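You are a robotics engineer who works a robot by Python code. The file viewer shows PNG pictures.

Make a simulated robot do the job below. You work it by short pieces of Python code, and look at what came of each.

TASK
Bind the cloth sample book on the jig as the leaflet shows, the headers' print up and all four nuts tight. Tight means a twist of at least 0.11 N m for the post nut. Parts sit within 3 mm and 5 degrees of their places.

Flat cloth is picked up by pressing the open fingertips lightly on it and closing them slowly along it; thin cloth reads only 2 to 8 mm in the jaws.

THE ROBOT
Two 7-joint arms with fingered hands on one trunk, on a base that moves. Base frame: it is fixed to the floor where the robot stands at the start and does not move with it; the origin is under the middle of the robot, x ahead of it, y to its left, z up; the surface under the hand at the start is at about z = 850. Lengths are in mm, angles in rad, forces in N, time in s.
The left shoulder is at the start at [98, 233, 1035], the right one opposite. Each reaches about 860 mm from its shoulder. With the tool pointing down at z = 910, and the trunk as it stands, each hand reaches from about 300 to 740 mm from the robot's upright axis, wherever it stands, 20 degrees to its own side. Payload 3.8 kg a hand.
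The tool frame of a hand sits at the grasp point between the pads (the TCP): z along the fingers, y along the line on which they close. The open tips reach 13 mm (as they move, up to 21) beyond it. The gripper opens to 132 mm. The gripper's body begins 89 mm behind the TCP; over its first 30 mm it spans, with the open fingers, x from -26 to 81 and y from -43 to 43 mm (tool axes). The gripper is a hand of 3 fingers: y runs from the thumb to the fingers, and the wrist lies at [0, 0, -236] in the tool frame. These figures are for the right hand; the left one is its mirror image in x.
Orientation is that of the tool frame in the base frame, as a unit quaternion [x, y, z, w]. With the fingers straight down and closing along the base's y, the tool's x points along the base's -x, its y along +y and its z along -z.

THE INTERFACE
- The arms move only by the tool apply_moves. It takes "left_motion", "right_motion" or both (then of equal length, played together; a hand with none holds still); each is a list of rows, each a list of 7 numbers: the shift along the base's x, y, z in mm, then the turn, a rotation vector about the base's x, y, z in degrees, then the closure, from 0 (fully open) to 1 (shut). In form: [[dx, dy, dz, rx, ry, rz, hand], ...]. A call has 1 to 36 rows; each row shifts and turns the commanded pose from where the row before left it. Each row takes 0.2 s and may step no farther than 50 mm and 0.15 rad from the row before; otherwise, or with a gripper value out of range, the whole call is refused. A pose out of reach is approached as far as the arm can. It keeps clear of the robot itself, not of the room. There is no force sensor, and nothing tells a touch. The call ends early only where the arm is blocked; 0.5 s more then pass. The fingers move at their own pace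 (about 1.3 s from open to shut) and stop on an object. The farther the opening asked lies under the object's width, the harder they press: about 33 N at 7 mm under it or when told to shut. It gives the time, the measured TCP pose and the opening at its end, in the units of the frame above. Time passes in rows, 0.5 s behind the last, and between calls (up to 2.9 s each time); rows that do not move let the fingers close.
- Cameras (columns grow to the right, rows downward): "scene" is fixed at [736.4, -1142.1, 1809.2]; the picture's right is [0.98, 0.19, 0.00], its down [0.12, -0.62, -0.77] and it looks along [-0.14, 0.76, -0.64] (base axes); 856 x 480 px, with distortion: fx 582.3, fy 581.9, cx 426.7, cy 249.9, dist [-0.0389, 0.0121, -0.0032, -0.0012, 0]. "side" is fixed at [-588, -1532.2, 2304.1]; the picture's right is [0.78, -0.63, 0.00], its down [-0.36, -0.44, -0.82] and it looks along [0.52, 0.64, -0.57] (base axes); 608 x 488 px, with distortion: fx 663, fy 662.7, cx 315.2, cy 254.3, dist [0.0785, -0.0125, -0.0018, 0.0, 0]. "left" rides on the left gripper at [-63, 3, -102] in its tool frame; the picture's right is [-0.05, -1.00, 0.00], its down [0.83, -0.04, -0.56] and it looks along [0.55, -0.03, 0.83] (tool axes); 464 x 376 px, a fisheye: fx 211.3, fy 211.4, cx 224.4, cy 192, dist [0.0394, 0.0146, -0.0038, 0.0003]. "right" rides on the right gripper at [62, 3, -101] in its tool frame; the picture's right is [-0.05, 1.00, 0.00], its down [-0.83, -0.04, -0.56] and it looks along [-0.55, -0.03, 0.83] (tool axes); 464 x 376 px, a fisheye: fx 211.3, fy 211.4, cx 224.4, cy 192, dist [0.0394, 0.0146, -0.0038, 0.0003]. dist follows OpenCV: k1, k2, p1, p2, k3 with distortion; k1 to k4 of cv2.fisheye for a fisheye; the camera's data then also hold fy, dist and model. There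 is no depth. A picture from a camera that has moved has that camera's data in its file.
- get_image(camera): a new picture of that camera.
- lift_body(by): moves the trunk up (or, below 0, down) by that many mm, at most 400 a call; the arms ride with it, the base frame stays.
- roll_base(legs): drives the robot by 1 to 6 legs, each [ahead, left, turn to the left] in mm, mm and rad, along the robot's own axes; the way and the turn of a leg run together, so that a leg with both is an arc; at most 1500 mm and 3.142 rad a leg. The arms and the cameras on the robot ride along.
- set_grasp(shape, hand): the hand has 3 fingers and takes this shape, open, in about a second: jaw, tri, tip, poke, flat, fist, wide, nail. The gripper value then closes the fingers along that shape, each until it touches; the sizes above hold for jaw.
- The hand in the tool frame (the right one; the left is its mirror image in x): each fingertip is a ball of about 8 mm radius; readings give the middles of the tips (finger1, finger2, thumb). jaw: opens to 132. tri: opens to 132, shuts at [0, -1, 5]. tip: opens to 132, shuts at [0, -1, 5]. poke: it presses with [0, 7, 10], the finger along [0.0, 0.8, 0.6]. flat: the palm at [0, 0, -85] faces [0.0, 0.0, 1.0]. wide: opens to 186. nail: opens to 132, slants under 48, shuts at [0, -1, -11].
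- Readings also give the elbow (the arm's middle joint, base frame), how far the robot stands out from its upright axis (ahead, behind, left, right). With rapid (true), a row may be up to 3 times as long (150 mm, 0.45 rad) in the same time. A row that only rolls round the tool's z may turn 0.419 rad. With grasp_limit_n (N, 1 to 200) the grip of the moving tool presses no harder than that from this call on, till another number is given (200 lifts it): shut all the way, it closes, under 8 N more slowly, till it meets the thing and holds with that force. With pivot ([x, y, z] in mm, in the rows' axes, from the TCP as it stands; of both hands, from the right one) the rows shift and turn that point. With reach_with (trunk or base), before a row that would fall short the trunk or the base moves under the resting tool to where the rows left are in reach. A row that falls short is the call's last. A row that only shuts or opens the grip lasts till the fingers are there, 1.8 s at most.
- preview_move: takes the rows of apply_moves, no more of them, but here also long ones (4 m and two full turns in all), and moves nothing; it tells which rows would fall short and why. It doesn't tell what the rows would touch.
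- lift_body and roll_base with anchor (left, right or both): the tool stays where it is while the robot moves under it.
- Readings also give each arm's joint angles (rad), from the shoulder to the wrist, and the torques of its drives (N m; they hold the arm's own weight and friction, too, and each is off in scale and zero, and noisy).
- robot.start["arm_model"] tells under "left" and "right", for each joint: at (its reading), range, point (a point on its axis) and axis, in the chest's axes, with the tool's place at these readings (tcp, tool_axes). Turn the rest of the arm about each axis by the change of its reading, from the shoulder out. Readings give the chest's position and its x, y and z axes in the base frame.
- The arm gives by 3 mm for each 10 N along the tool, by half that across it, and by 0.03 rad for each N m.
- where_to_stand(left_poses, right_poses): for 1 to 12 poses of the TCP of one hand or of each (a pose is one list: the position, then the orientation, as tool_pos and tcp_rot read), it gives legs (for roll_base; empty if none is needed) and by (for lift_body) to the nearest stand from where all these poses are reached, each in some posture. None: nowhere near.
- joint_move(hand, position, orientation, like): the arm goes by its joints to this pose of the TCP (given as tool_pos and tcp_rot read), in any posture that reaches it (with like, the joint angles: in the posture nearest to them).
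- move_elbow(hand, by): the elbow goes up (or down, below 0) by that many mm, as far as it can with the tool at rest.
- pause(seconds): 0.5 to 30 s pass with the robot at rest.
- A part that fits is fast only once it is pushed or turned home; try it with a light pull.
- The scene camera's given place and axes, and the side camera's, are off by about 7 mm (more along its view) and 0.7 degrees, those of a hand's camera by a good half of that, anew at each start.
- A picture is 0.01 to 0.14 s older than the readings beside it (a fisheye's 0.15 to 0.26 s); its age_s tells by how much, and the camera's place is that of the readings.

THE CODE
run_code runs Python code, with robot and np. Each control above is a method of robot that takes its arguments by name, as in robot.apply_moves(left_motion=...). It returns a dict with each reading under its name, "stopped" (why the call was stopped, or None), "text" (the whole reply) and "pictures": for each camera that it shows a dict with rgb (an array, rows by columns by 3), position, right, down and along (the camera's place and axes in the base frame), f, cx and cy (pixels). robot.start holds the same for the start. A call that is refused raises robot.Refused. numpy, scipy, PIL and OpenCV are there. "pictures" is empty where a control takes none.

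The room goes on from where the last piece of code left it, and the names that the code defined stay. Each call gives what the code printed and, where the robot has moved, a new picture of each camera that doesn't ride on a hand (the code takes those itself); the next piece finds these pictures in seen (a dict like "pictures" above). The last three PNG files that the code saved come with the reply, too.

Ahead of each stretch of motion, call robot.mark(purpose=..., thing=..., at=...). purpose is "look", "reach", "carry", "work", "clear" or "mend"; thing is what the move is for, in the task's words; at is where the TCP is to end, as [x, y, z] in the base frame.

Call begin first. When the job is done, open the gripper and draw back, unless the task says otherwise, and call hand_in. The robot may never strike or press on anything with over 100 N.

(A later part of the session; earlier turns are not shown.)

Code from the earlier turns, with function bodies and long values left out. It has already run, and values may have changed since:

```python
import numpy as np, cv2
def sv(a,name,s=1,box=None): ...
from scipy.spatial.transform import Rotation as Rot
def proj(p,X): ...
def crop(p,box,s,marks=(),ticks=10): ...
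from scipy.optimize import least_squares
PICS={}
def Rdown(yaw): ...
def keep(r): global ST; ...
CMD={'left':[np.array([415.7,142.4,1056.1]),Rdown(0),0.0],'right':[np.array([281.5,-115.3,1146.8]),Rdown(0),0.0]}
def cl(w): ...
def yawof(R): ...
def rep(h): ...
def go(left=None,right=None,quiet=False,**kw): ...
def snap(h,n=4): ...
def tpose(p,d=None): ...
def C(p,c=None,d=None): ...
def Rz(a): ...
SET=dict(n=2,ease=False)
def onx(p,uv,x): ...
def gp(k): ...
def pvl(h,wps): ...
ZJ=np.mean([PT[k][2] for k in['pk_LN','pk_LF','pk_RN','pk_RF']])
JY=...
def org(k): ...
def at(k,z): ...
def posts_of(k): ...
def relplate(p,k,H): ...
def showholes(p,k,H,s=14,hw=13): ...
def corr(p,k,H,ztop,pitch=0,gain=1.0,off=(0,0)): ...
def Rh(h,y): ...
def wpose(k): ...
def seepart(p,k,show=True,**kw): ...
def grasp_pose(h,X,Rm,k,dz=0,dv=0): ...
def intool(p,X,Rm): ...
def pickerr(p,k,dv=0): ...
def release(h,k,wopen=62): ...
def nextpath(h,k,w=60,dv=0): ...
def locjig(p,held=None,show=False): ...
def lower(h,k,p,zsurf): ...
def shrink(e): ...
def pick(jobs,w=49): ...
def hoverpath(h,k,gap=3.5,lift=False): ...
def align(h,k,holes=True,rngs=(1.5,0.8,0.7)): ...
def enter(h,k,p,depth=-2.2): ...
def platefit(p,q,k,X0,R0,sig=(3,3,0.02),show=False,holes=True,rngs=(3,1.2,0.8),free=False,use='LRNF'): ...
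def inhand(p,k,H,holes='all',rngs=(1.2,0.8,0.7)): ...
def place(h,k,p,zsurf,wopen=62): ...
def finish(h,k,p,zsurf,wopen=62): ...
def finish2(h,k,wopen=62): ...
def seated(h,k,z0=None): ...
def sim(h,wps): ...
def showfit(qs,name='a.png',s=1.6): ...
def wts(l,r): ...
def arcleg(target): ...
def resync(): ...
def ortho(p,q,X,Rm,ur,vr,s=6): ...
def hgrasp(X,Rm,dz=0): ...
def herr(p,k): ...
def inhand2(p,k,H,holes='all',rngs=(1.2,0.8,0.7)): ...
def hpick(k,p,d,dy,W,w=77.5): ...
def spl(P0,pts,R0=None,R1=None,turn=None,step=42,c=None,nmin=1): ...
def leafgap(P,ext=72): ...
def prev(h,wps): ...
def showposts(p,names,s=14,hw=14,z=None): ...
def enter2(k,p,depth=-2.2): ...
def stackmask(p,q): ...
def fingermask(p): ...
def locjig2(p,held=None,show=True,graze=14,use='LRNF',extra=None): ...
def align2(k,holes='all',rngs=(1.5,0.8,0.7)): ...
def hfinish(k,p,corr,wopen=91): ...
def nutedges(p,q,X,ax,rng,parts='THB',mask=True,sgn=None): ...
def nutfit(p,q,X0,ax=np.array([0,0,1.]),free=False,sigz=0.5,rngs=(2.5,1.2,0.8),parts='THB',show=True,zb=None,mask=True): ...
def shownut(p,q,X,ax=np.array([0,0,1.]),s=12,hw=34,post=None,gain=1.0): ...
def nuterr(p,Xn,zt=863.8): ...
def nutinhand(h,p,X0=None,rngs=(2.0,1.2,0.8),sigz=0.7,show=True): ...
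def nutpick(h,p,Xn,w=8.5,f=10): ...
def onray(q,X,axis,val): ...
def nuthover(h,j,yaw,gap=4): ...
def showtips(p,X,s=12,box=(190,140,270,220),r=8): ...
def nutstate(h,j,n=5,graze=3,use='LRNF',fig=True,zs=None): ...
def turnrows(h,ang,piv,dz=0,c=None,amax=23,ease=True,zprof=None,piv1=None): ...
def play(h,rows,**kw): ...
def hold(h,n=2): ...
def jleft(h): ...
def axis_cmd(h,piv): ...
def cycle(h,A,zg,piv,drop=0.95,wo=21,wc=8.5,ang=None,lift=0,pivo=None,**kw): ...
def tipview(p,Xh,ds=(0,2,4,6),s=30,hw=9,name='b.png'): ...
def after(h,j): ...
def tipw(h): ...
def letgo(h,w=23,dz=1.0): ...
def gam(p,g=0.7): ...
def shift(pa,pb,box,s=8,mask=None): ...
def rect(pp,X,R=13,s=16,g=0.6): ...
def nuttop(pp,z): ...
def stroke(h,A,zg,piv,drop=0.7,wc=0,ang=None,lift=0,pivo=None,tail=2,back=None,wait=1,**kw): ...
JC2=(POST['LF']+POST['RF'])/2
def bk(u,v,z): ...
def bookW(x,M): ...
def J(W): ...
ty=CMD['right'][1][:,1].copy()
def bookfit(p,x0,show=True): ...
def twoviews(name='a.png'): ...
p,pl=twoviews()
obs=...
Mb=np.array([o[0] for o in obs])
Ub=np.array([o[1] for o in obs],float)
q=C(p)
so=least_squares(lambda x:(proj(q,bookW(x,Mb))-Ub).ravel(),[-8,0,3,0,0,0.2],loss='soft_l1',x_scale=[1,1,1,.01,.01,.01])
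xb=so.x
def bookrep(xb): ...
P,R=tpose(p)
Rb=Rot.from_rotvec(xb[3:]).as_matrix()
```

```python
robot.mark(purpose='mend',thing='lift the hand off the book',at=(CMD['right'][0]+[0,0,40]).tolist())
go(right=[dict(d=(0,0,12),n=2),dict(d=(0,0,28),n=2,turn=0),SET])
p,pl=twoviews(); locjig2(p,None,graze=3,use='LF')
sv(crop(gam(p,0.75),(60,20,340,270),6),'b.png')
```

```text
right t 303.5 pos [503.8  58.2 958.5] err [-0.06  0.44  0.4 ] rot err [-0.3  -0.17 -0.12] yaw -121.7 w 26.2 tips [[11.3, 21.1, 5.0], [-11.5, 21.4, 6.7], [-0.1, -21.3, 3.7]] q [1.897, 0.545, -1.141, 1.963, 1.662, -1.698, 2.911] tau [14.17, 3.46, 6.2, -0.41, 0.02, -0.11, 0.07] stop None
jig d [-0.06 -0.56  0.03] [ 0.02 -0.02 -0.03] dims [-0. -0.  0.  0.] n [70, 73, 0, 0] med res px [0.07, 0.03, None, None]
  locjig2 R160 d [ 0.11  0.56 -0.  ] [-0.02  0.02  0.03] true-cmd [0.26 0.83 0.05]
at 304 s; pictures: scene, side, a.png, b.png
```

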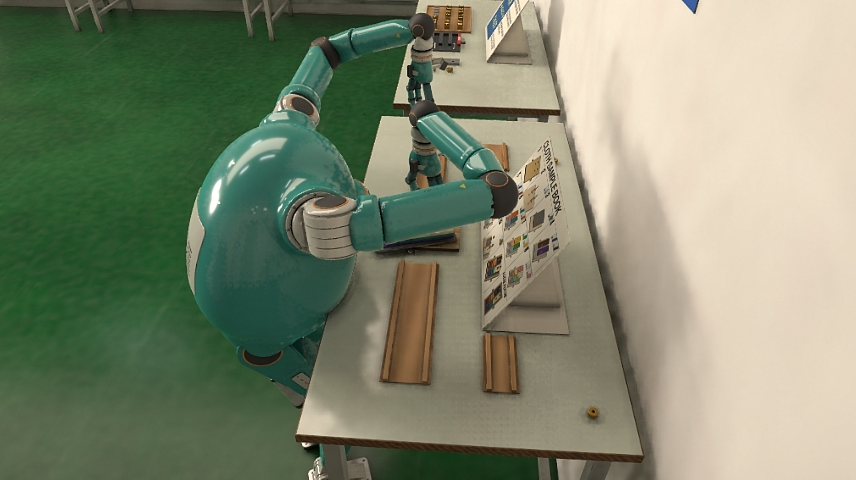

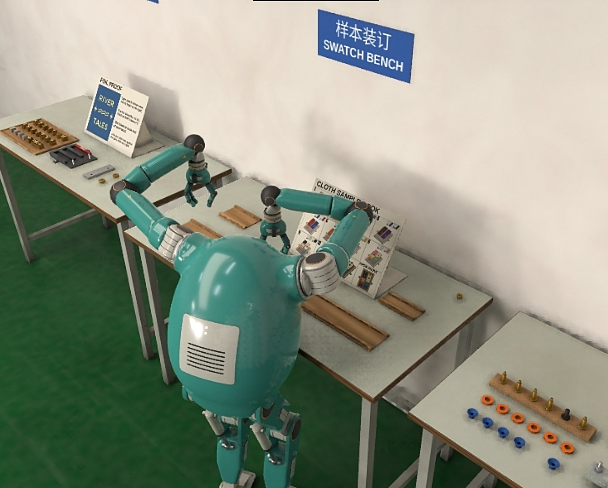

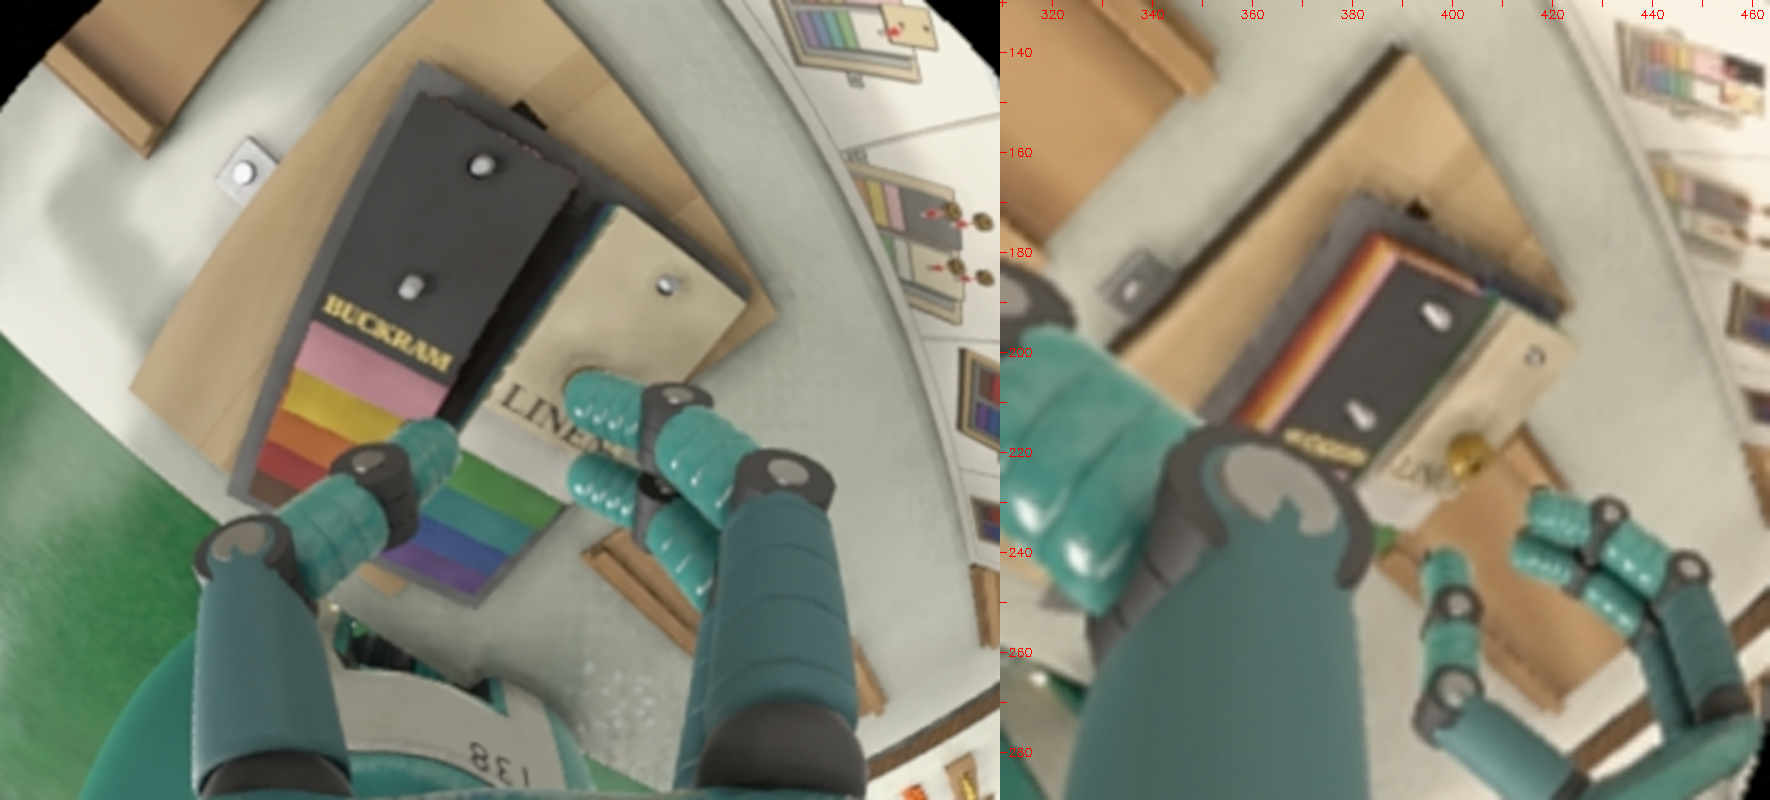

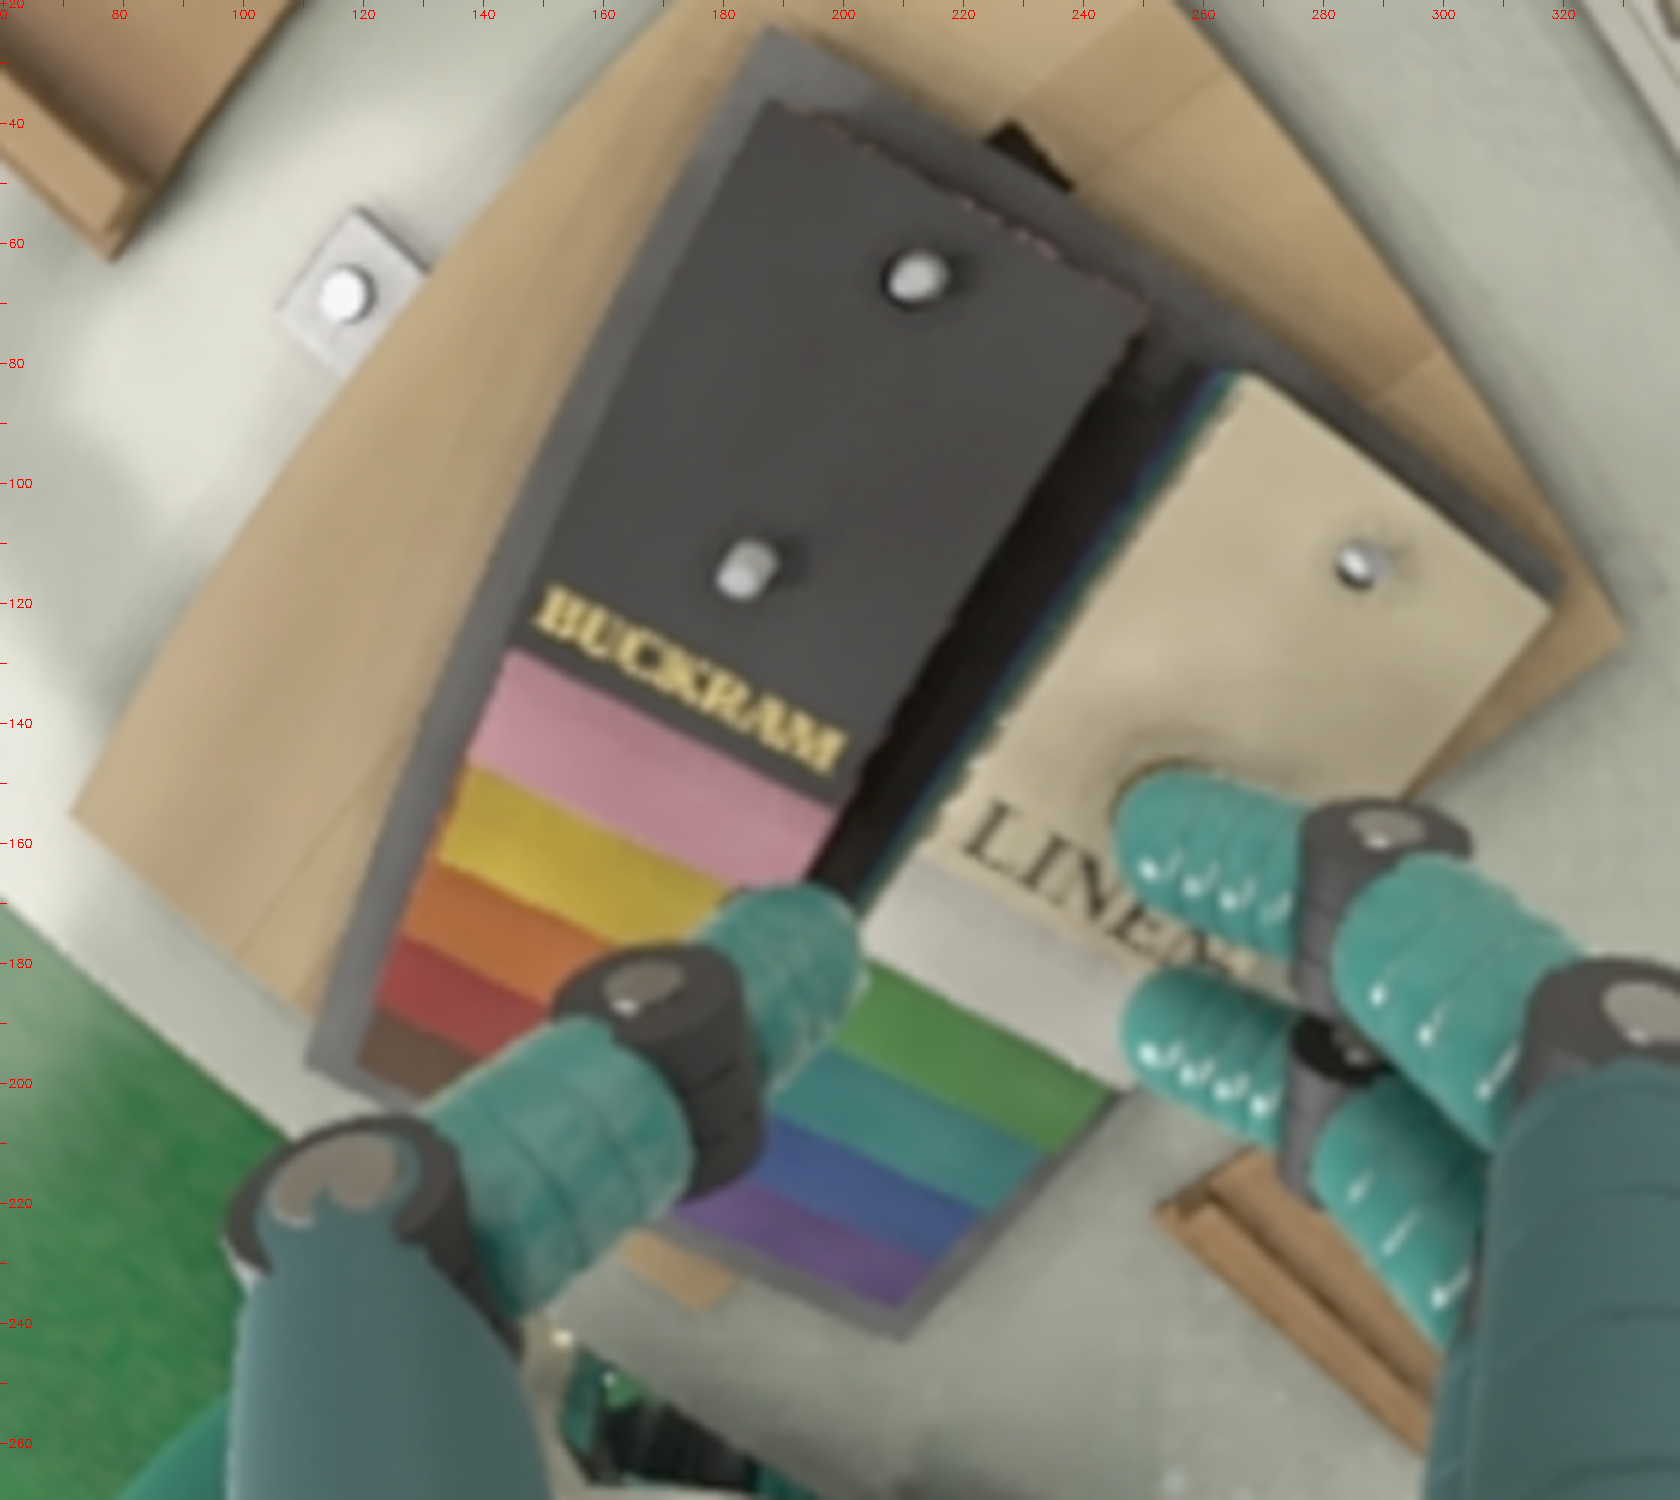

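```python
def fitbook(p,obs,x0):
    Mb=np.array([o[0] for o in obs]); Ub=np.array([o[1] for o in obs],float); q=C(p)
    so=least_squares(lambda x:(proj(q,bookW(x,Mb))-Ub).ravel(),x0,loss='soft_l1',x_scale=[1,1,1,.01,.01,.01]); print('shift',so.x[:3],'rot',np.degrees(so.x[3:]),'rms',np.std(so.fun).round(2)); return so.x
obs=[(bk(-72.6,63,891.7),(144.5,127)),(bk(-72.6,7,891.7),(199,153.8)),(bk(12,63,891.7),(187,36)),(bk(12,7,891.7),(251.5,71.5)),(bk(0,35,891.7),(211.8,66)),(bk(-45,35,891.7),(184.3,113.5)),(bk(20,75,868.1),(188,23)),
 (bk(12,-7,891.7),(267,81)),(bk(12,-63,891.7),(318,121)),(bk(0,-35,891.7),(285.7,113)),(bk(-195,75,868.1),(110.3,197.3)),(bk(-195,-75,868.1),(209.5,243)),(bk(20,-75,868.1),(320,116)),
 (bk(-94.6,63,888.1),(137.3,146.3)),(bk(-138.3,63,880.1),(126.5,175.5)),(bk(-160.4,63,876.1),(122.3,186.3)),(bk(-182.6,63,872.1),(118.5,196)),(bk(-94.6,-63,888.1),(245,202)),(bk(-182.6,-63,872.1),(209,237.5))]
xb=fitbook(p,obs,xb); bookrep(xb)
def partfit(p,k,M,xb,use='LRNF',graze=3):
    Rb=Rz(JY)@Rot.from_rotvec(xb[3:]).as_matrix()
    X,Rm=platefit2(p,C(p),k,bookW(xb,M[None])[0],Rb,sig=(3,3,0.03),holes=False,show=True,rngs=(3,1.5,1.0),use=use,graze=graze)
    print('   ',k,'origin off',(J(X)-M).round(2),'rot',Rot.from_matrix(Rz(JY).T@Rm).as_rotvec(degrees=True).round(2)); return X,Rm
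FB={}
for k,M in (('black',bk(0,35,891.7)),('linen',bk(0,-35,891.7))): FB[k]=partfit(p,k,M,xb)
p['extramask']=None; FB['board']=partfit(p,'board',bk(0,0,868.1),xb); showfit((p,),'a.png',3)
sv(crop(gam(pl),(360,160,435,235),14),'b.png')
```

```text
shift [-7.89 -0.95  4.62] rot [ 0.51 -1.71 16.35] rms 1.09
board FL [-9.8 76.6  5.6] off [-29.8   1.6   5.6]
board FR [ 32.4 -67.3   4.9] off [12.4  7.7  4.9]
board NL [-216.    16.1   -1. ] off [-21.  -58.9  -1. ]
board NR [-173.8 -127.8   -1.7] off [ 21.2 -52.8  -1.7]
LF bottom [-17.7  32.6   4.8] off [-17.7  -2.4   4.8]
RF bottom [  2.  -34.5   4.5] off [2.  0.5 4.5]
LN bottom [-60.9  20.    3.4] off [-15.9 -15.    3.4]
RN bottom [-41.2 -47.2   3.1] off [  3.8 -12.2   3.1]
nut top [-42.3 -47.7  44.3] off [  2.7 -12.7   3.1]
black d [-0.57  0.51 -1.26] [-0.94  0.9   0.94] dims [-0.07  0.06  0.09  0.  ] n [52, 23, 25, 0] med res px [0.09, 0.42, 0.06, None]
    black origin off [-19.02  -2.15   3.5 ] rot [-0.15 -0.59 17.3 ]
linen d [ 1.15 -0.13  0.93] [-0.34  0.17 -0.34] dims [0. 0. 0. 0.] n [10, 25, 14, 0] med res px [0.03, 0.03, 0.18, None]
    linen origin off [ 2.32 -0.16  5.37] rot [ 0.21 -1.45 16.02]
board d [ 0.45 -1.    1.23] [ 0.01 -0.28 -0.71] dims [-0.12  0.14  0.23  0.  ] n [113, 48, 35, 0] med res px [0.09, 0.26, 0.12, None]
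    board origin off [-7.68 -2.05  5.84] rot [ 0.43 -1.98 15.64]
at 304 s; pictures: a.png, b.png
```

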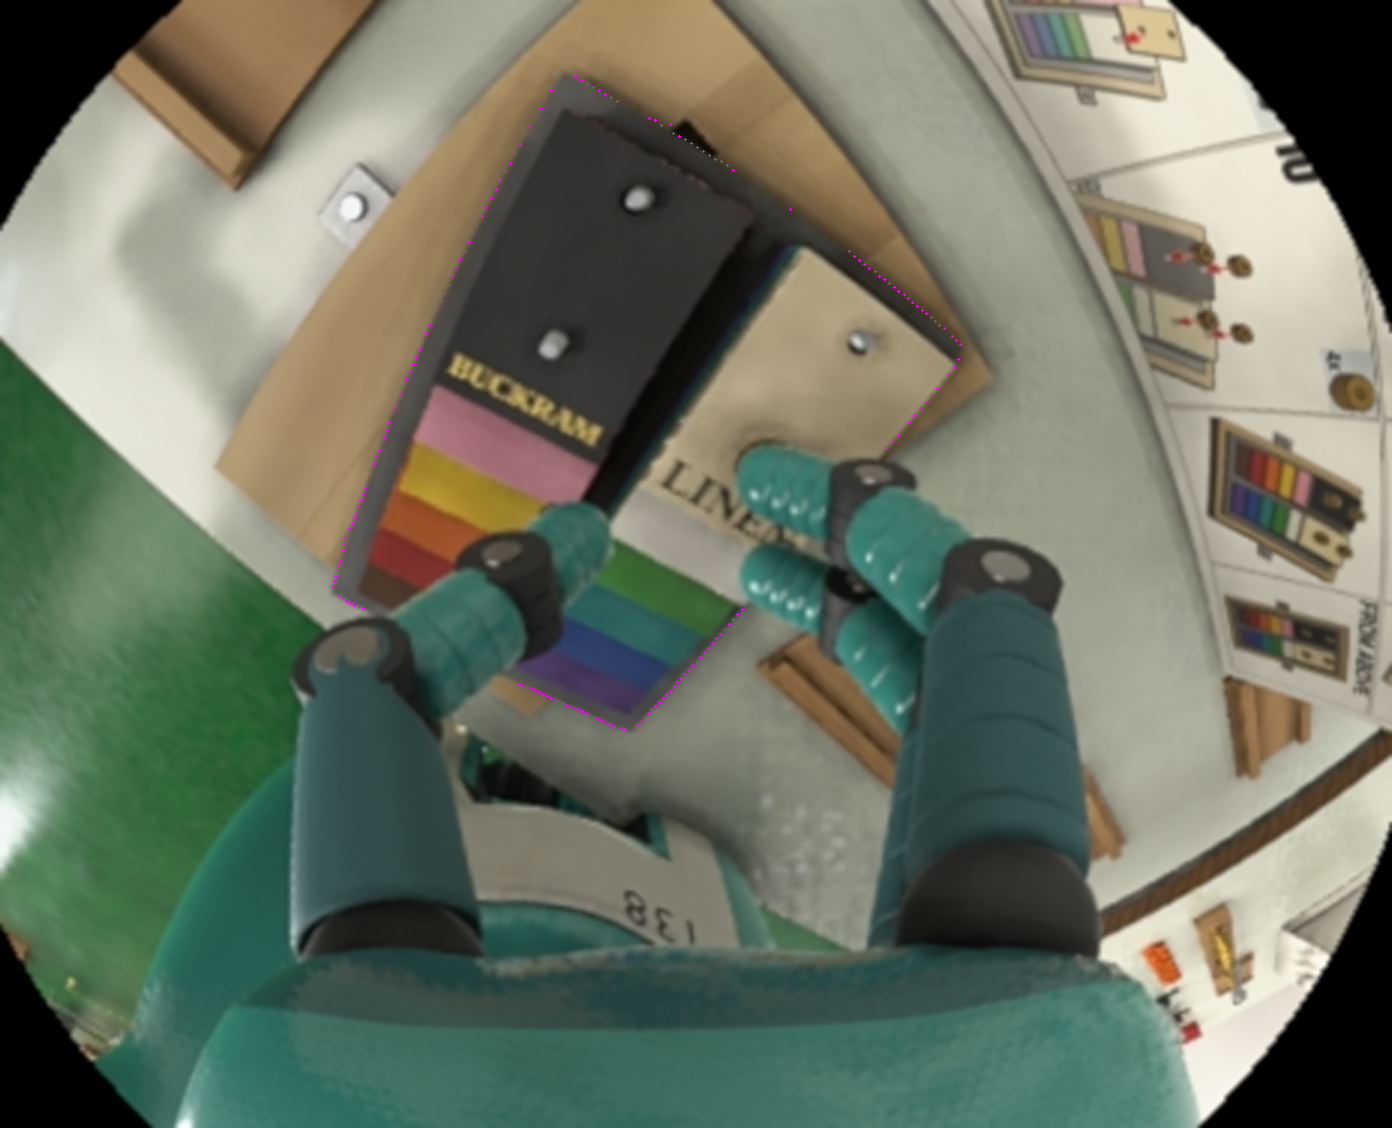

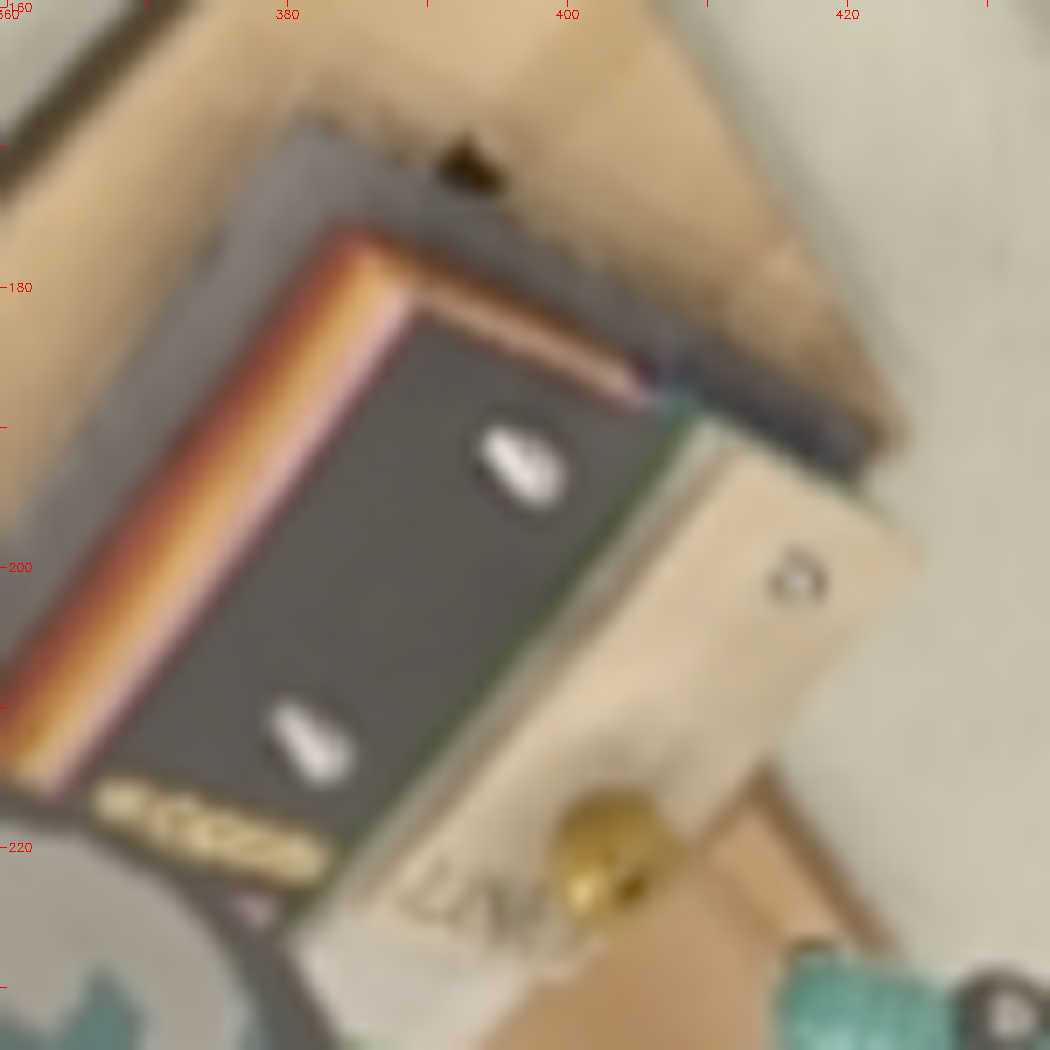

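```python
def JW(u,v,z): return np.r_[(JC2+np.array([u,v,0])@Rz(JY).T)[:2],z]
def boardpose(s,x0=(-7.68,-2.05,15.64)):
    # s=0 now, s=1 home; returns origin(u,v), yaw
    y0=x0[2]; rf0=np.array(x0[:2])+Rz(y0)[:2,:2]@[0,-35]; y=y0*(1-s); rf=rf0+(np.array([0,-35])-rf0)*min(s,1)
    return rf-Rz(y)[:2,:2]@[0,-35],y
def pushpose(s,ub,gap=0,z=878.2,fy=18.0,reff=5.6):
    o,y=boardpose(s); ball=o+Rz(y)[:2,:2]@[ub,-75-reff-gap]; R=Rdown(JY+y+90)
    return JW(ball[0],ball[1],z)-R@np.array([-12,fy,0]),R
for ub in (-150,-125,-105):
    P,R=pushpose(0,ub,gap=8); P1,R1=pushpose(1,ub); print(ub,P,P1)
    pvl('right',[dict(P=[510,10,960],turn=-130),dict(P=P+[0,0,70],turn=130+yawof(R)-(yawof(CMD['right'][1]))+0*360 if False else 0),dict(P=P+[0,0,40],R=Rdown(yawof(R))) ,dict(P=P),dict(P=P1,R=R1)]) if False else None
    y0=yawof(CMD['right'][1]); T=(yawof(R)-y0)%360
    pvl('right',[dict(P=(CMD['right'][0]+P)/2+[10,0,35],turn=T/2),dict(P=P+[0,0,45],turn=T/2),dict(P=P),dict(P=P1,R=R1)])
```

```text
-150 [467.14 -58.48 878.2 ] [437.81 -19.91 878.2 ]
every row is in reach
right fingertips at the last pose, as now bent (base frame): [[417.0, -34.0, 873.0], [413.0, -11.0, 872.0], [458.0, -17.0, 874.0]]
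-125 [490.2  -48.81 878.2 ] [462.62 -16.81 878.2 ]
every row is in reach
right fingertips at the last pose, as now bent (base frame): [[442.0, -31.0, 873.0], [438.0, -8.0, 872.0], [483.0, -14.0, 874.0]]
-105 [508.64 -41.07 878.2 ] [482.46 -14.33 878.2 ]
every row is in reach
right fingertips at the last pose, as now bent (base frame): [[462.0, -29.0, 873.0], [458.0, -5.0, 872.0], [503.0, -12.0, 874.0]]
at 304 s; pictures: scene, side
```

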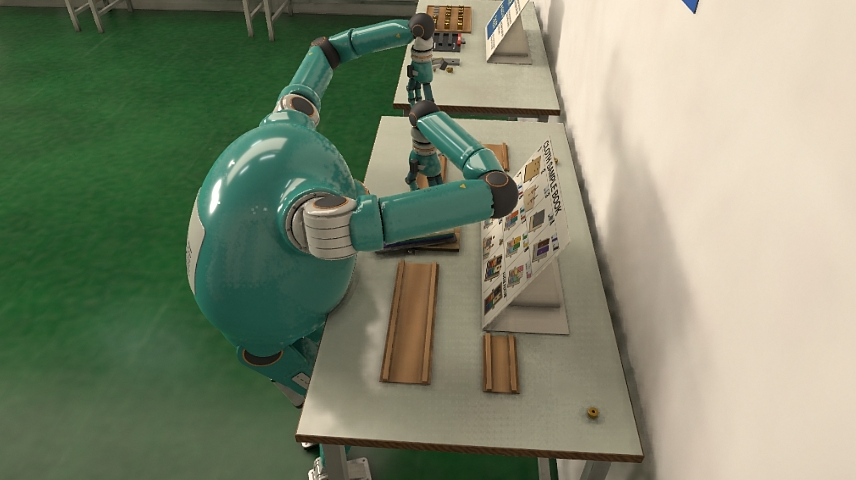

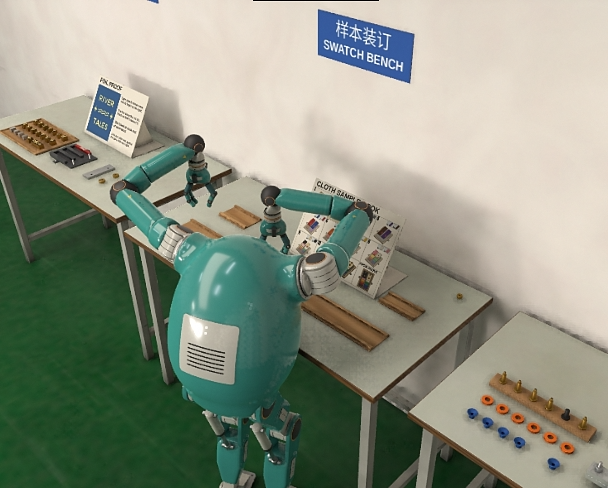

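```python
UB=-135
P,R=pushpose(0,UB,gap=9); P0,R0,c0=CMD['right']; T=(yawof(R)-yawof(R0))%360
n=11; rows=[]; Pp=P0
for i in range(1,n+1):
    t=i/n; Pi=P0+(P-P0)*[t,t,0]+[0,0,-25*t**2]; rows.append([float(x) for x in np.r_[Pi-Pp,0,0,T/n,c0+(cl(20)-c0)*t]]); Pp=Pi
robot.mark(purpose='mend',thing='push the book back into place on the jig',at=P.tolist())
print(robot.preview_move(right_motion=rows)['text'])
r=play('right',rows)
if r is None: r=play('right',rows,rapid=True)
go(right=[dict(P=P+[0,0,3],R=R,n=3),SET])
p=snap('right',8); sv(gam(p,0.8)['rgb'],'a.png',3)
```

```text
every row is in reach
right fingertips at the last pose, as now bent (base frame): [[466.0, -73.0, 928.0], [456.0, -51.0, 927.0], [501.0, -45.0, 929.0]]
refused: row 1 steps farther than a row can; nothing moved
right t 307.5 pos [481.1 -53.  880.3] err [-0.26  0.6  -0.9 ] rot err [ 0.35  0.32 -0.43] yaw 112.3 w 20.2 tips [[12.3, 18.5, 4.4], [-12.5, 18.3, 5.5], [0.2, -20.6, 3.8]] q [1.618, 0.696, -1.168, 2.412, 1.464, -1.698, -0.972] tau [12.31, 3.1, 4.93, 1.02, -0.02, -0.05, 0.07] stop None
at 308 s; pictures: scene, side, a.png
```

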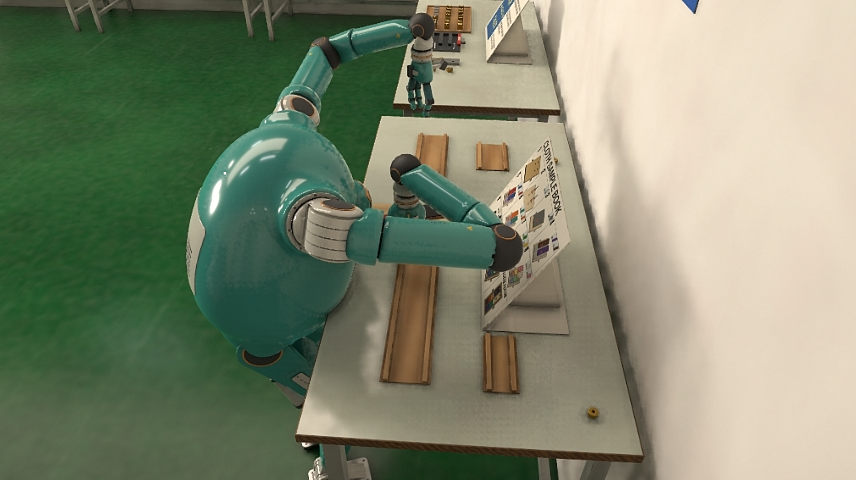

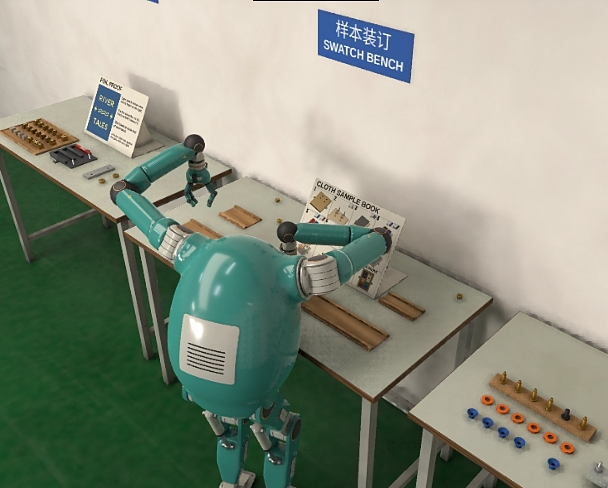

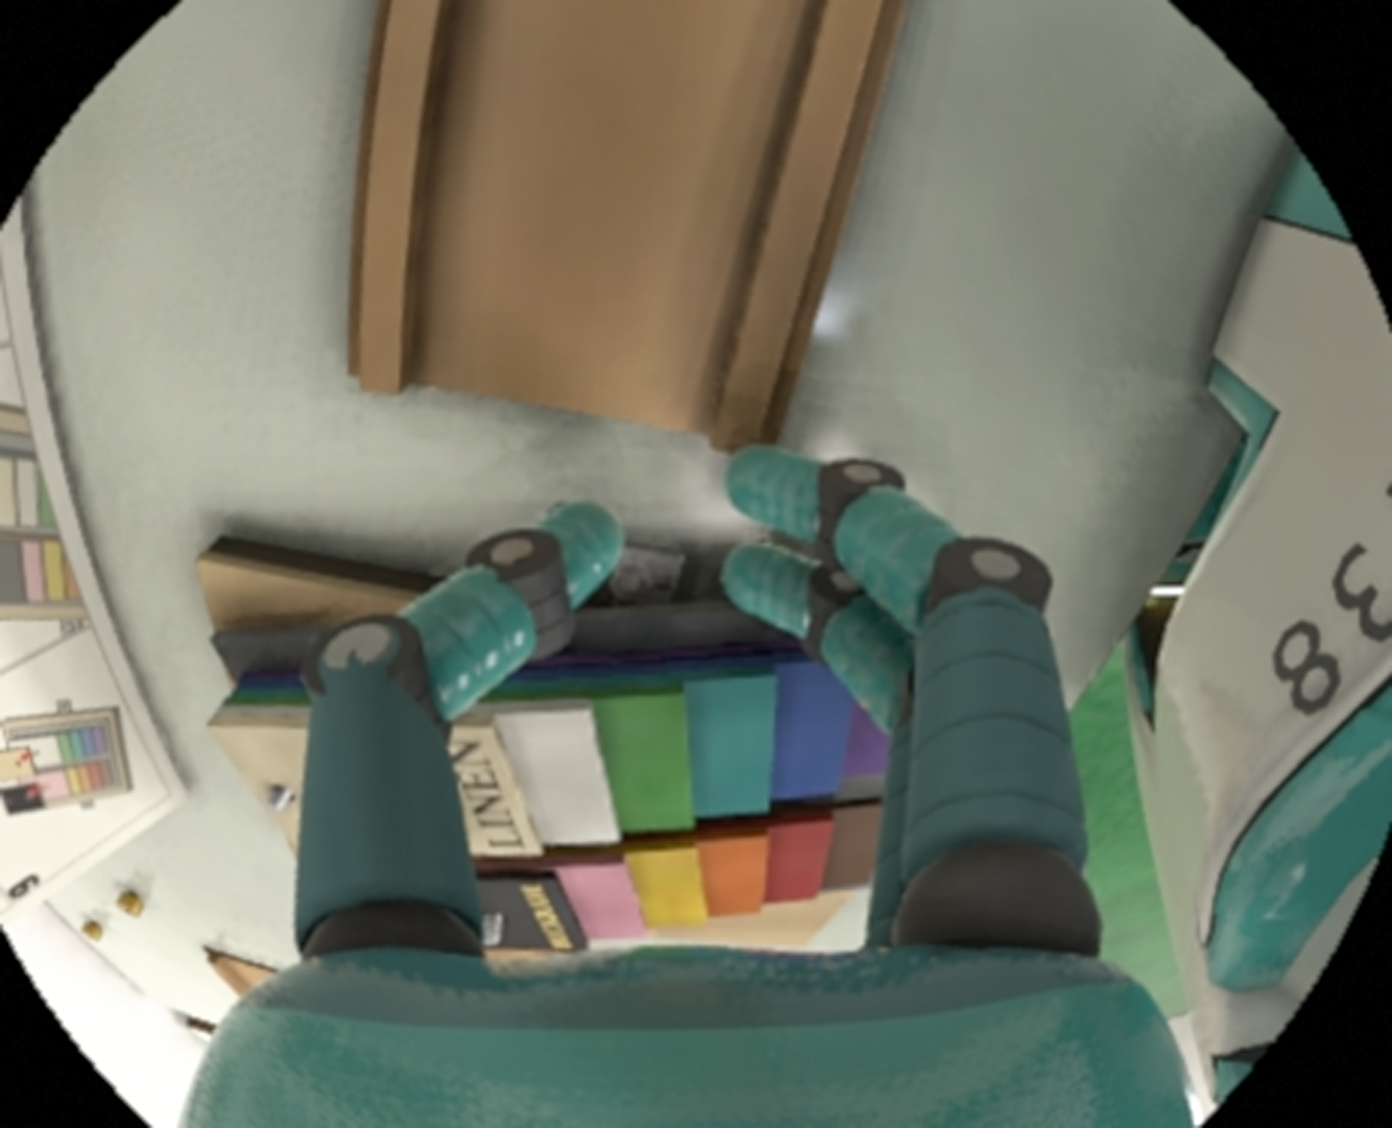

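```python
w=[dict(P=pushpose(0,UB,gap=3,z=878.6)[0],n=2)]
for s in np.linspace(0,0.85,12): Pq,Rq=pushpose(s,UB,z=878.6); w.append(dict(P=Pq,R=Rq,n=1))
prev('right',w)
go(right=w+[SET])
def leftview(name='a.png'):
    pl=snap('left',10); p=snap('right',8)
    sv(np.hstack([crop(gam(PICS['L149'],0.8),(330,130,440,240),8),crop(gam(pl,0.8),(330,130,440,240),8)]),name); sv(gam(p,0.8)['rgb'],'b.png',2.5); return p,pl
p,pl=leftview()
```

```text
14 rows: every row is in reach
right fingertips at the last pose, as now bent (base frame): [[438.0, -37.0, 873.0], [435.0, -13.0, 873.0], [475.0, -19.0, 874.0]]
right t 311.0 pos [454.6 -22.6 878.8] err [-1.39 -0.07  0.2 ] rot err [ 0.28  0.51 -0.22] yaw 99.2 w 19.8 tips [[12.3, 18.5, 4.4], [-12.2, 17.4, 4.5], [0.2, -20.6, 3.8]] q [1.649, 0.552, -1.189, 2.323, 1.449, -1.717, -0.691] tau [12.21, 2.27, 4.85, 0.28, -0.46, 0.22, 0.09] stop None
at 311 s; pictures: scene, side, a.png, b.png
```

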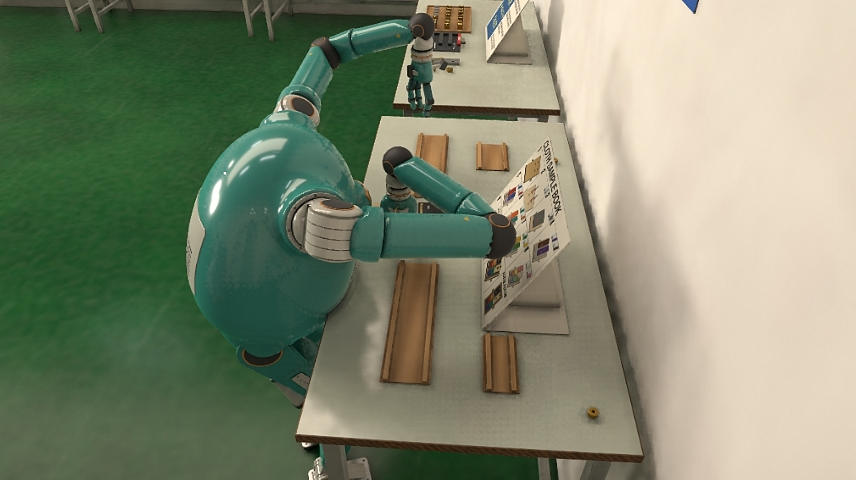

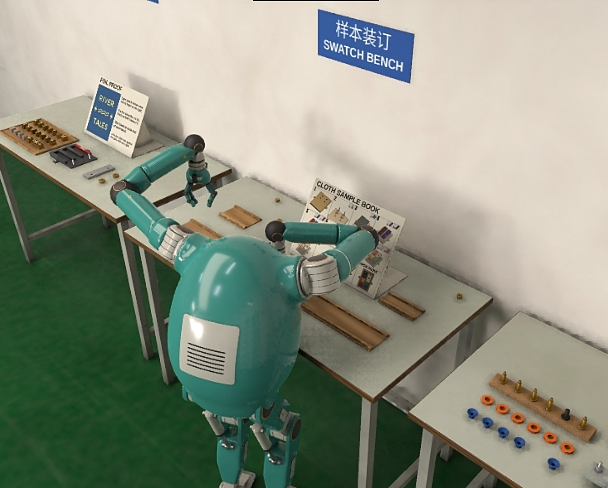

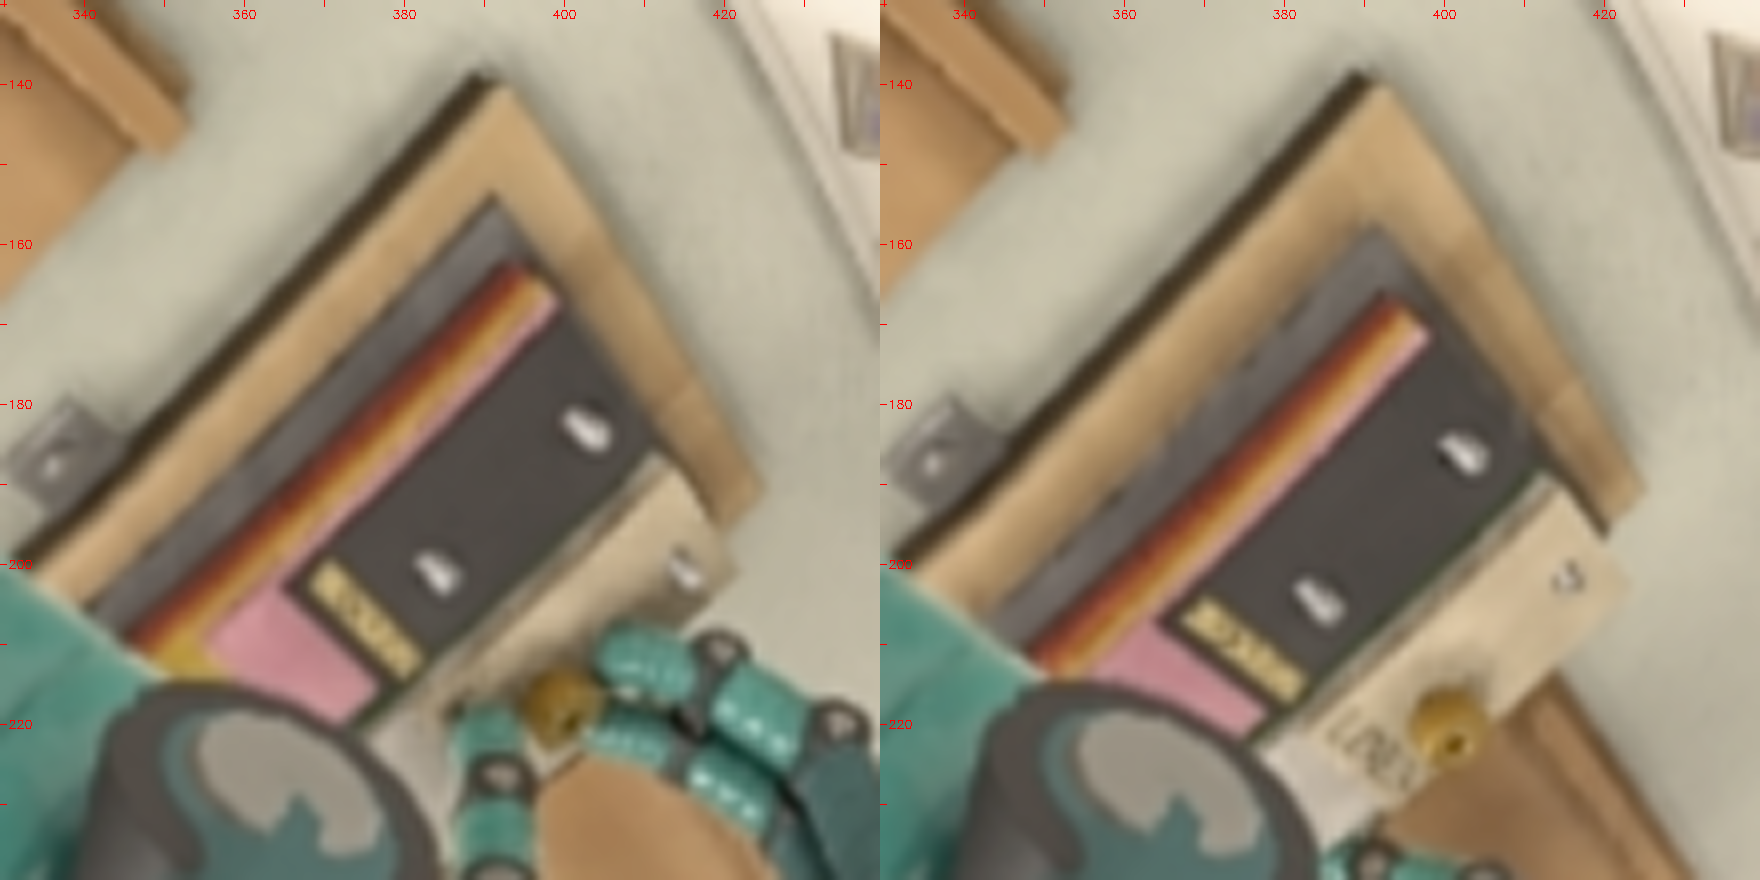

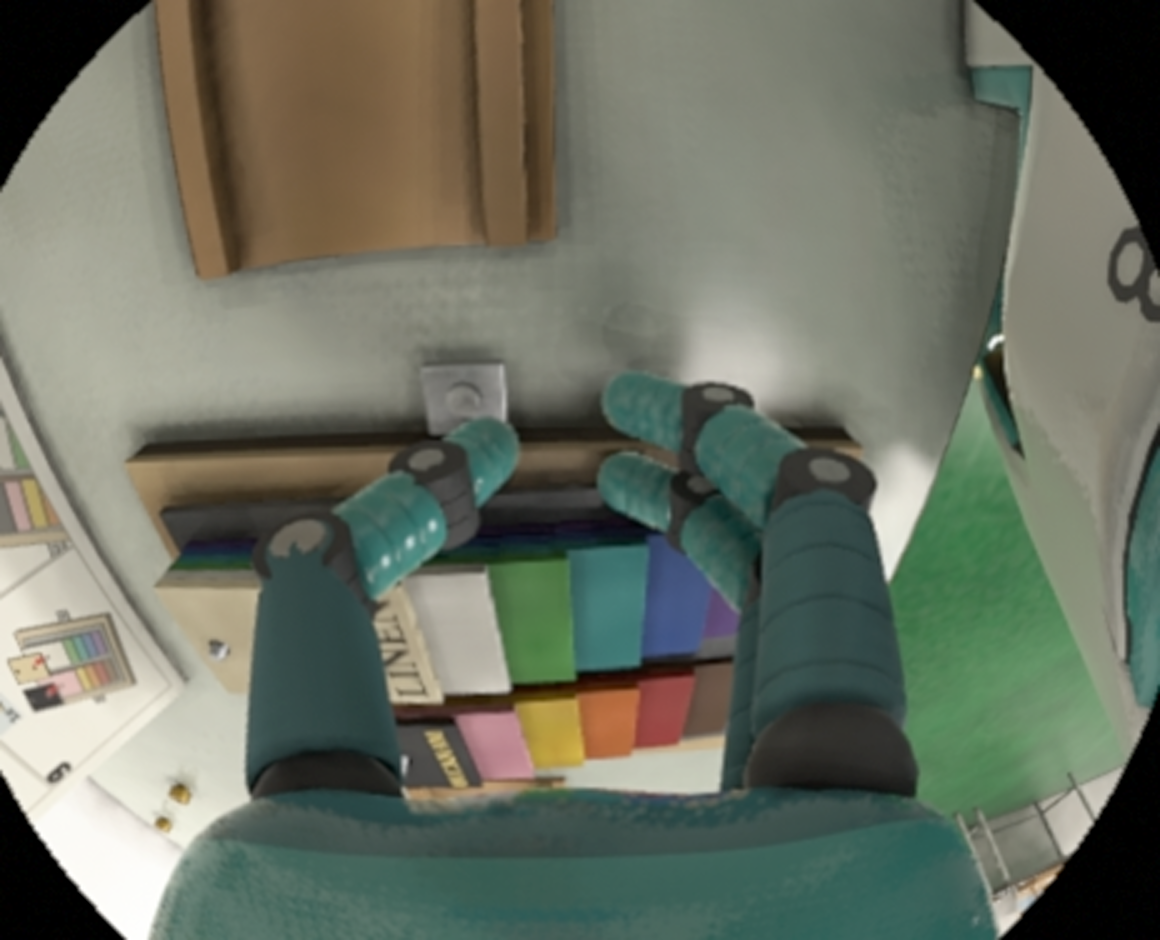

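```python
import inspect
print(CMD, UB)
p,pl=leftview()
```

```text
{'left': [array([ 424.3,  403.6, 1040. ]), array([[-0.79, -0.61, -0.01],
       [-0.61,  0.79, -0.  ],
       [ 0.01,  0.  , -1.  ]]), 0.696969696969697], 'right': [array([455.99, -22.53, 878.6 ]), array([[ 0.16, -0.99,  0.  ],
       [-0.99, -0.16, -0.  ],
       [-0.  ,  0.  , -1.  ]]), 0.8484848484848485]} -135
at 311 s; pictures: a.png, b.png
```

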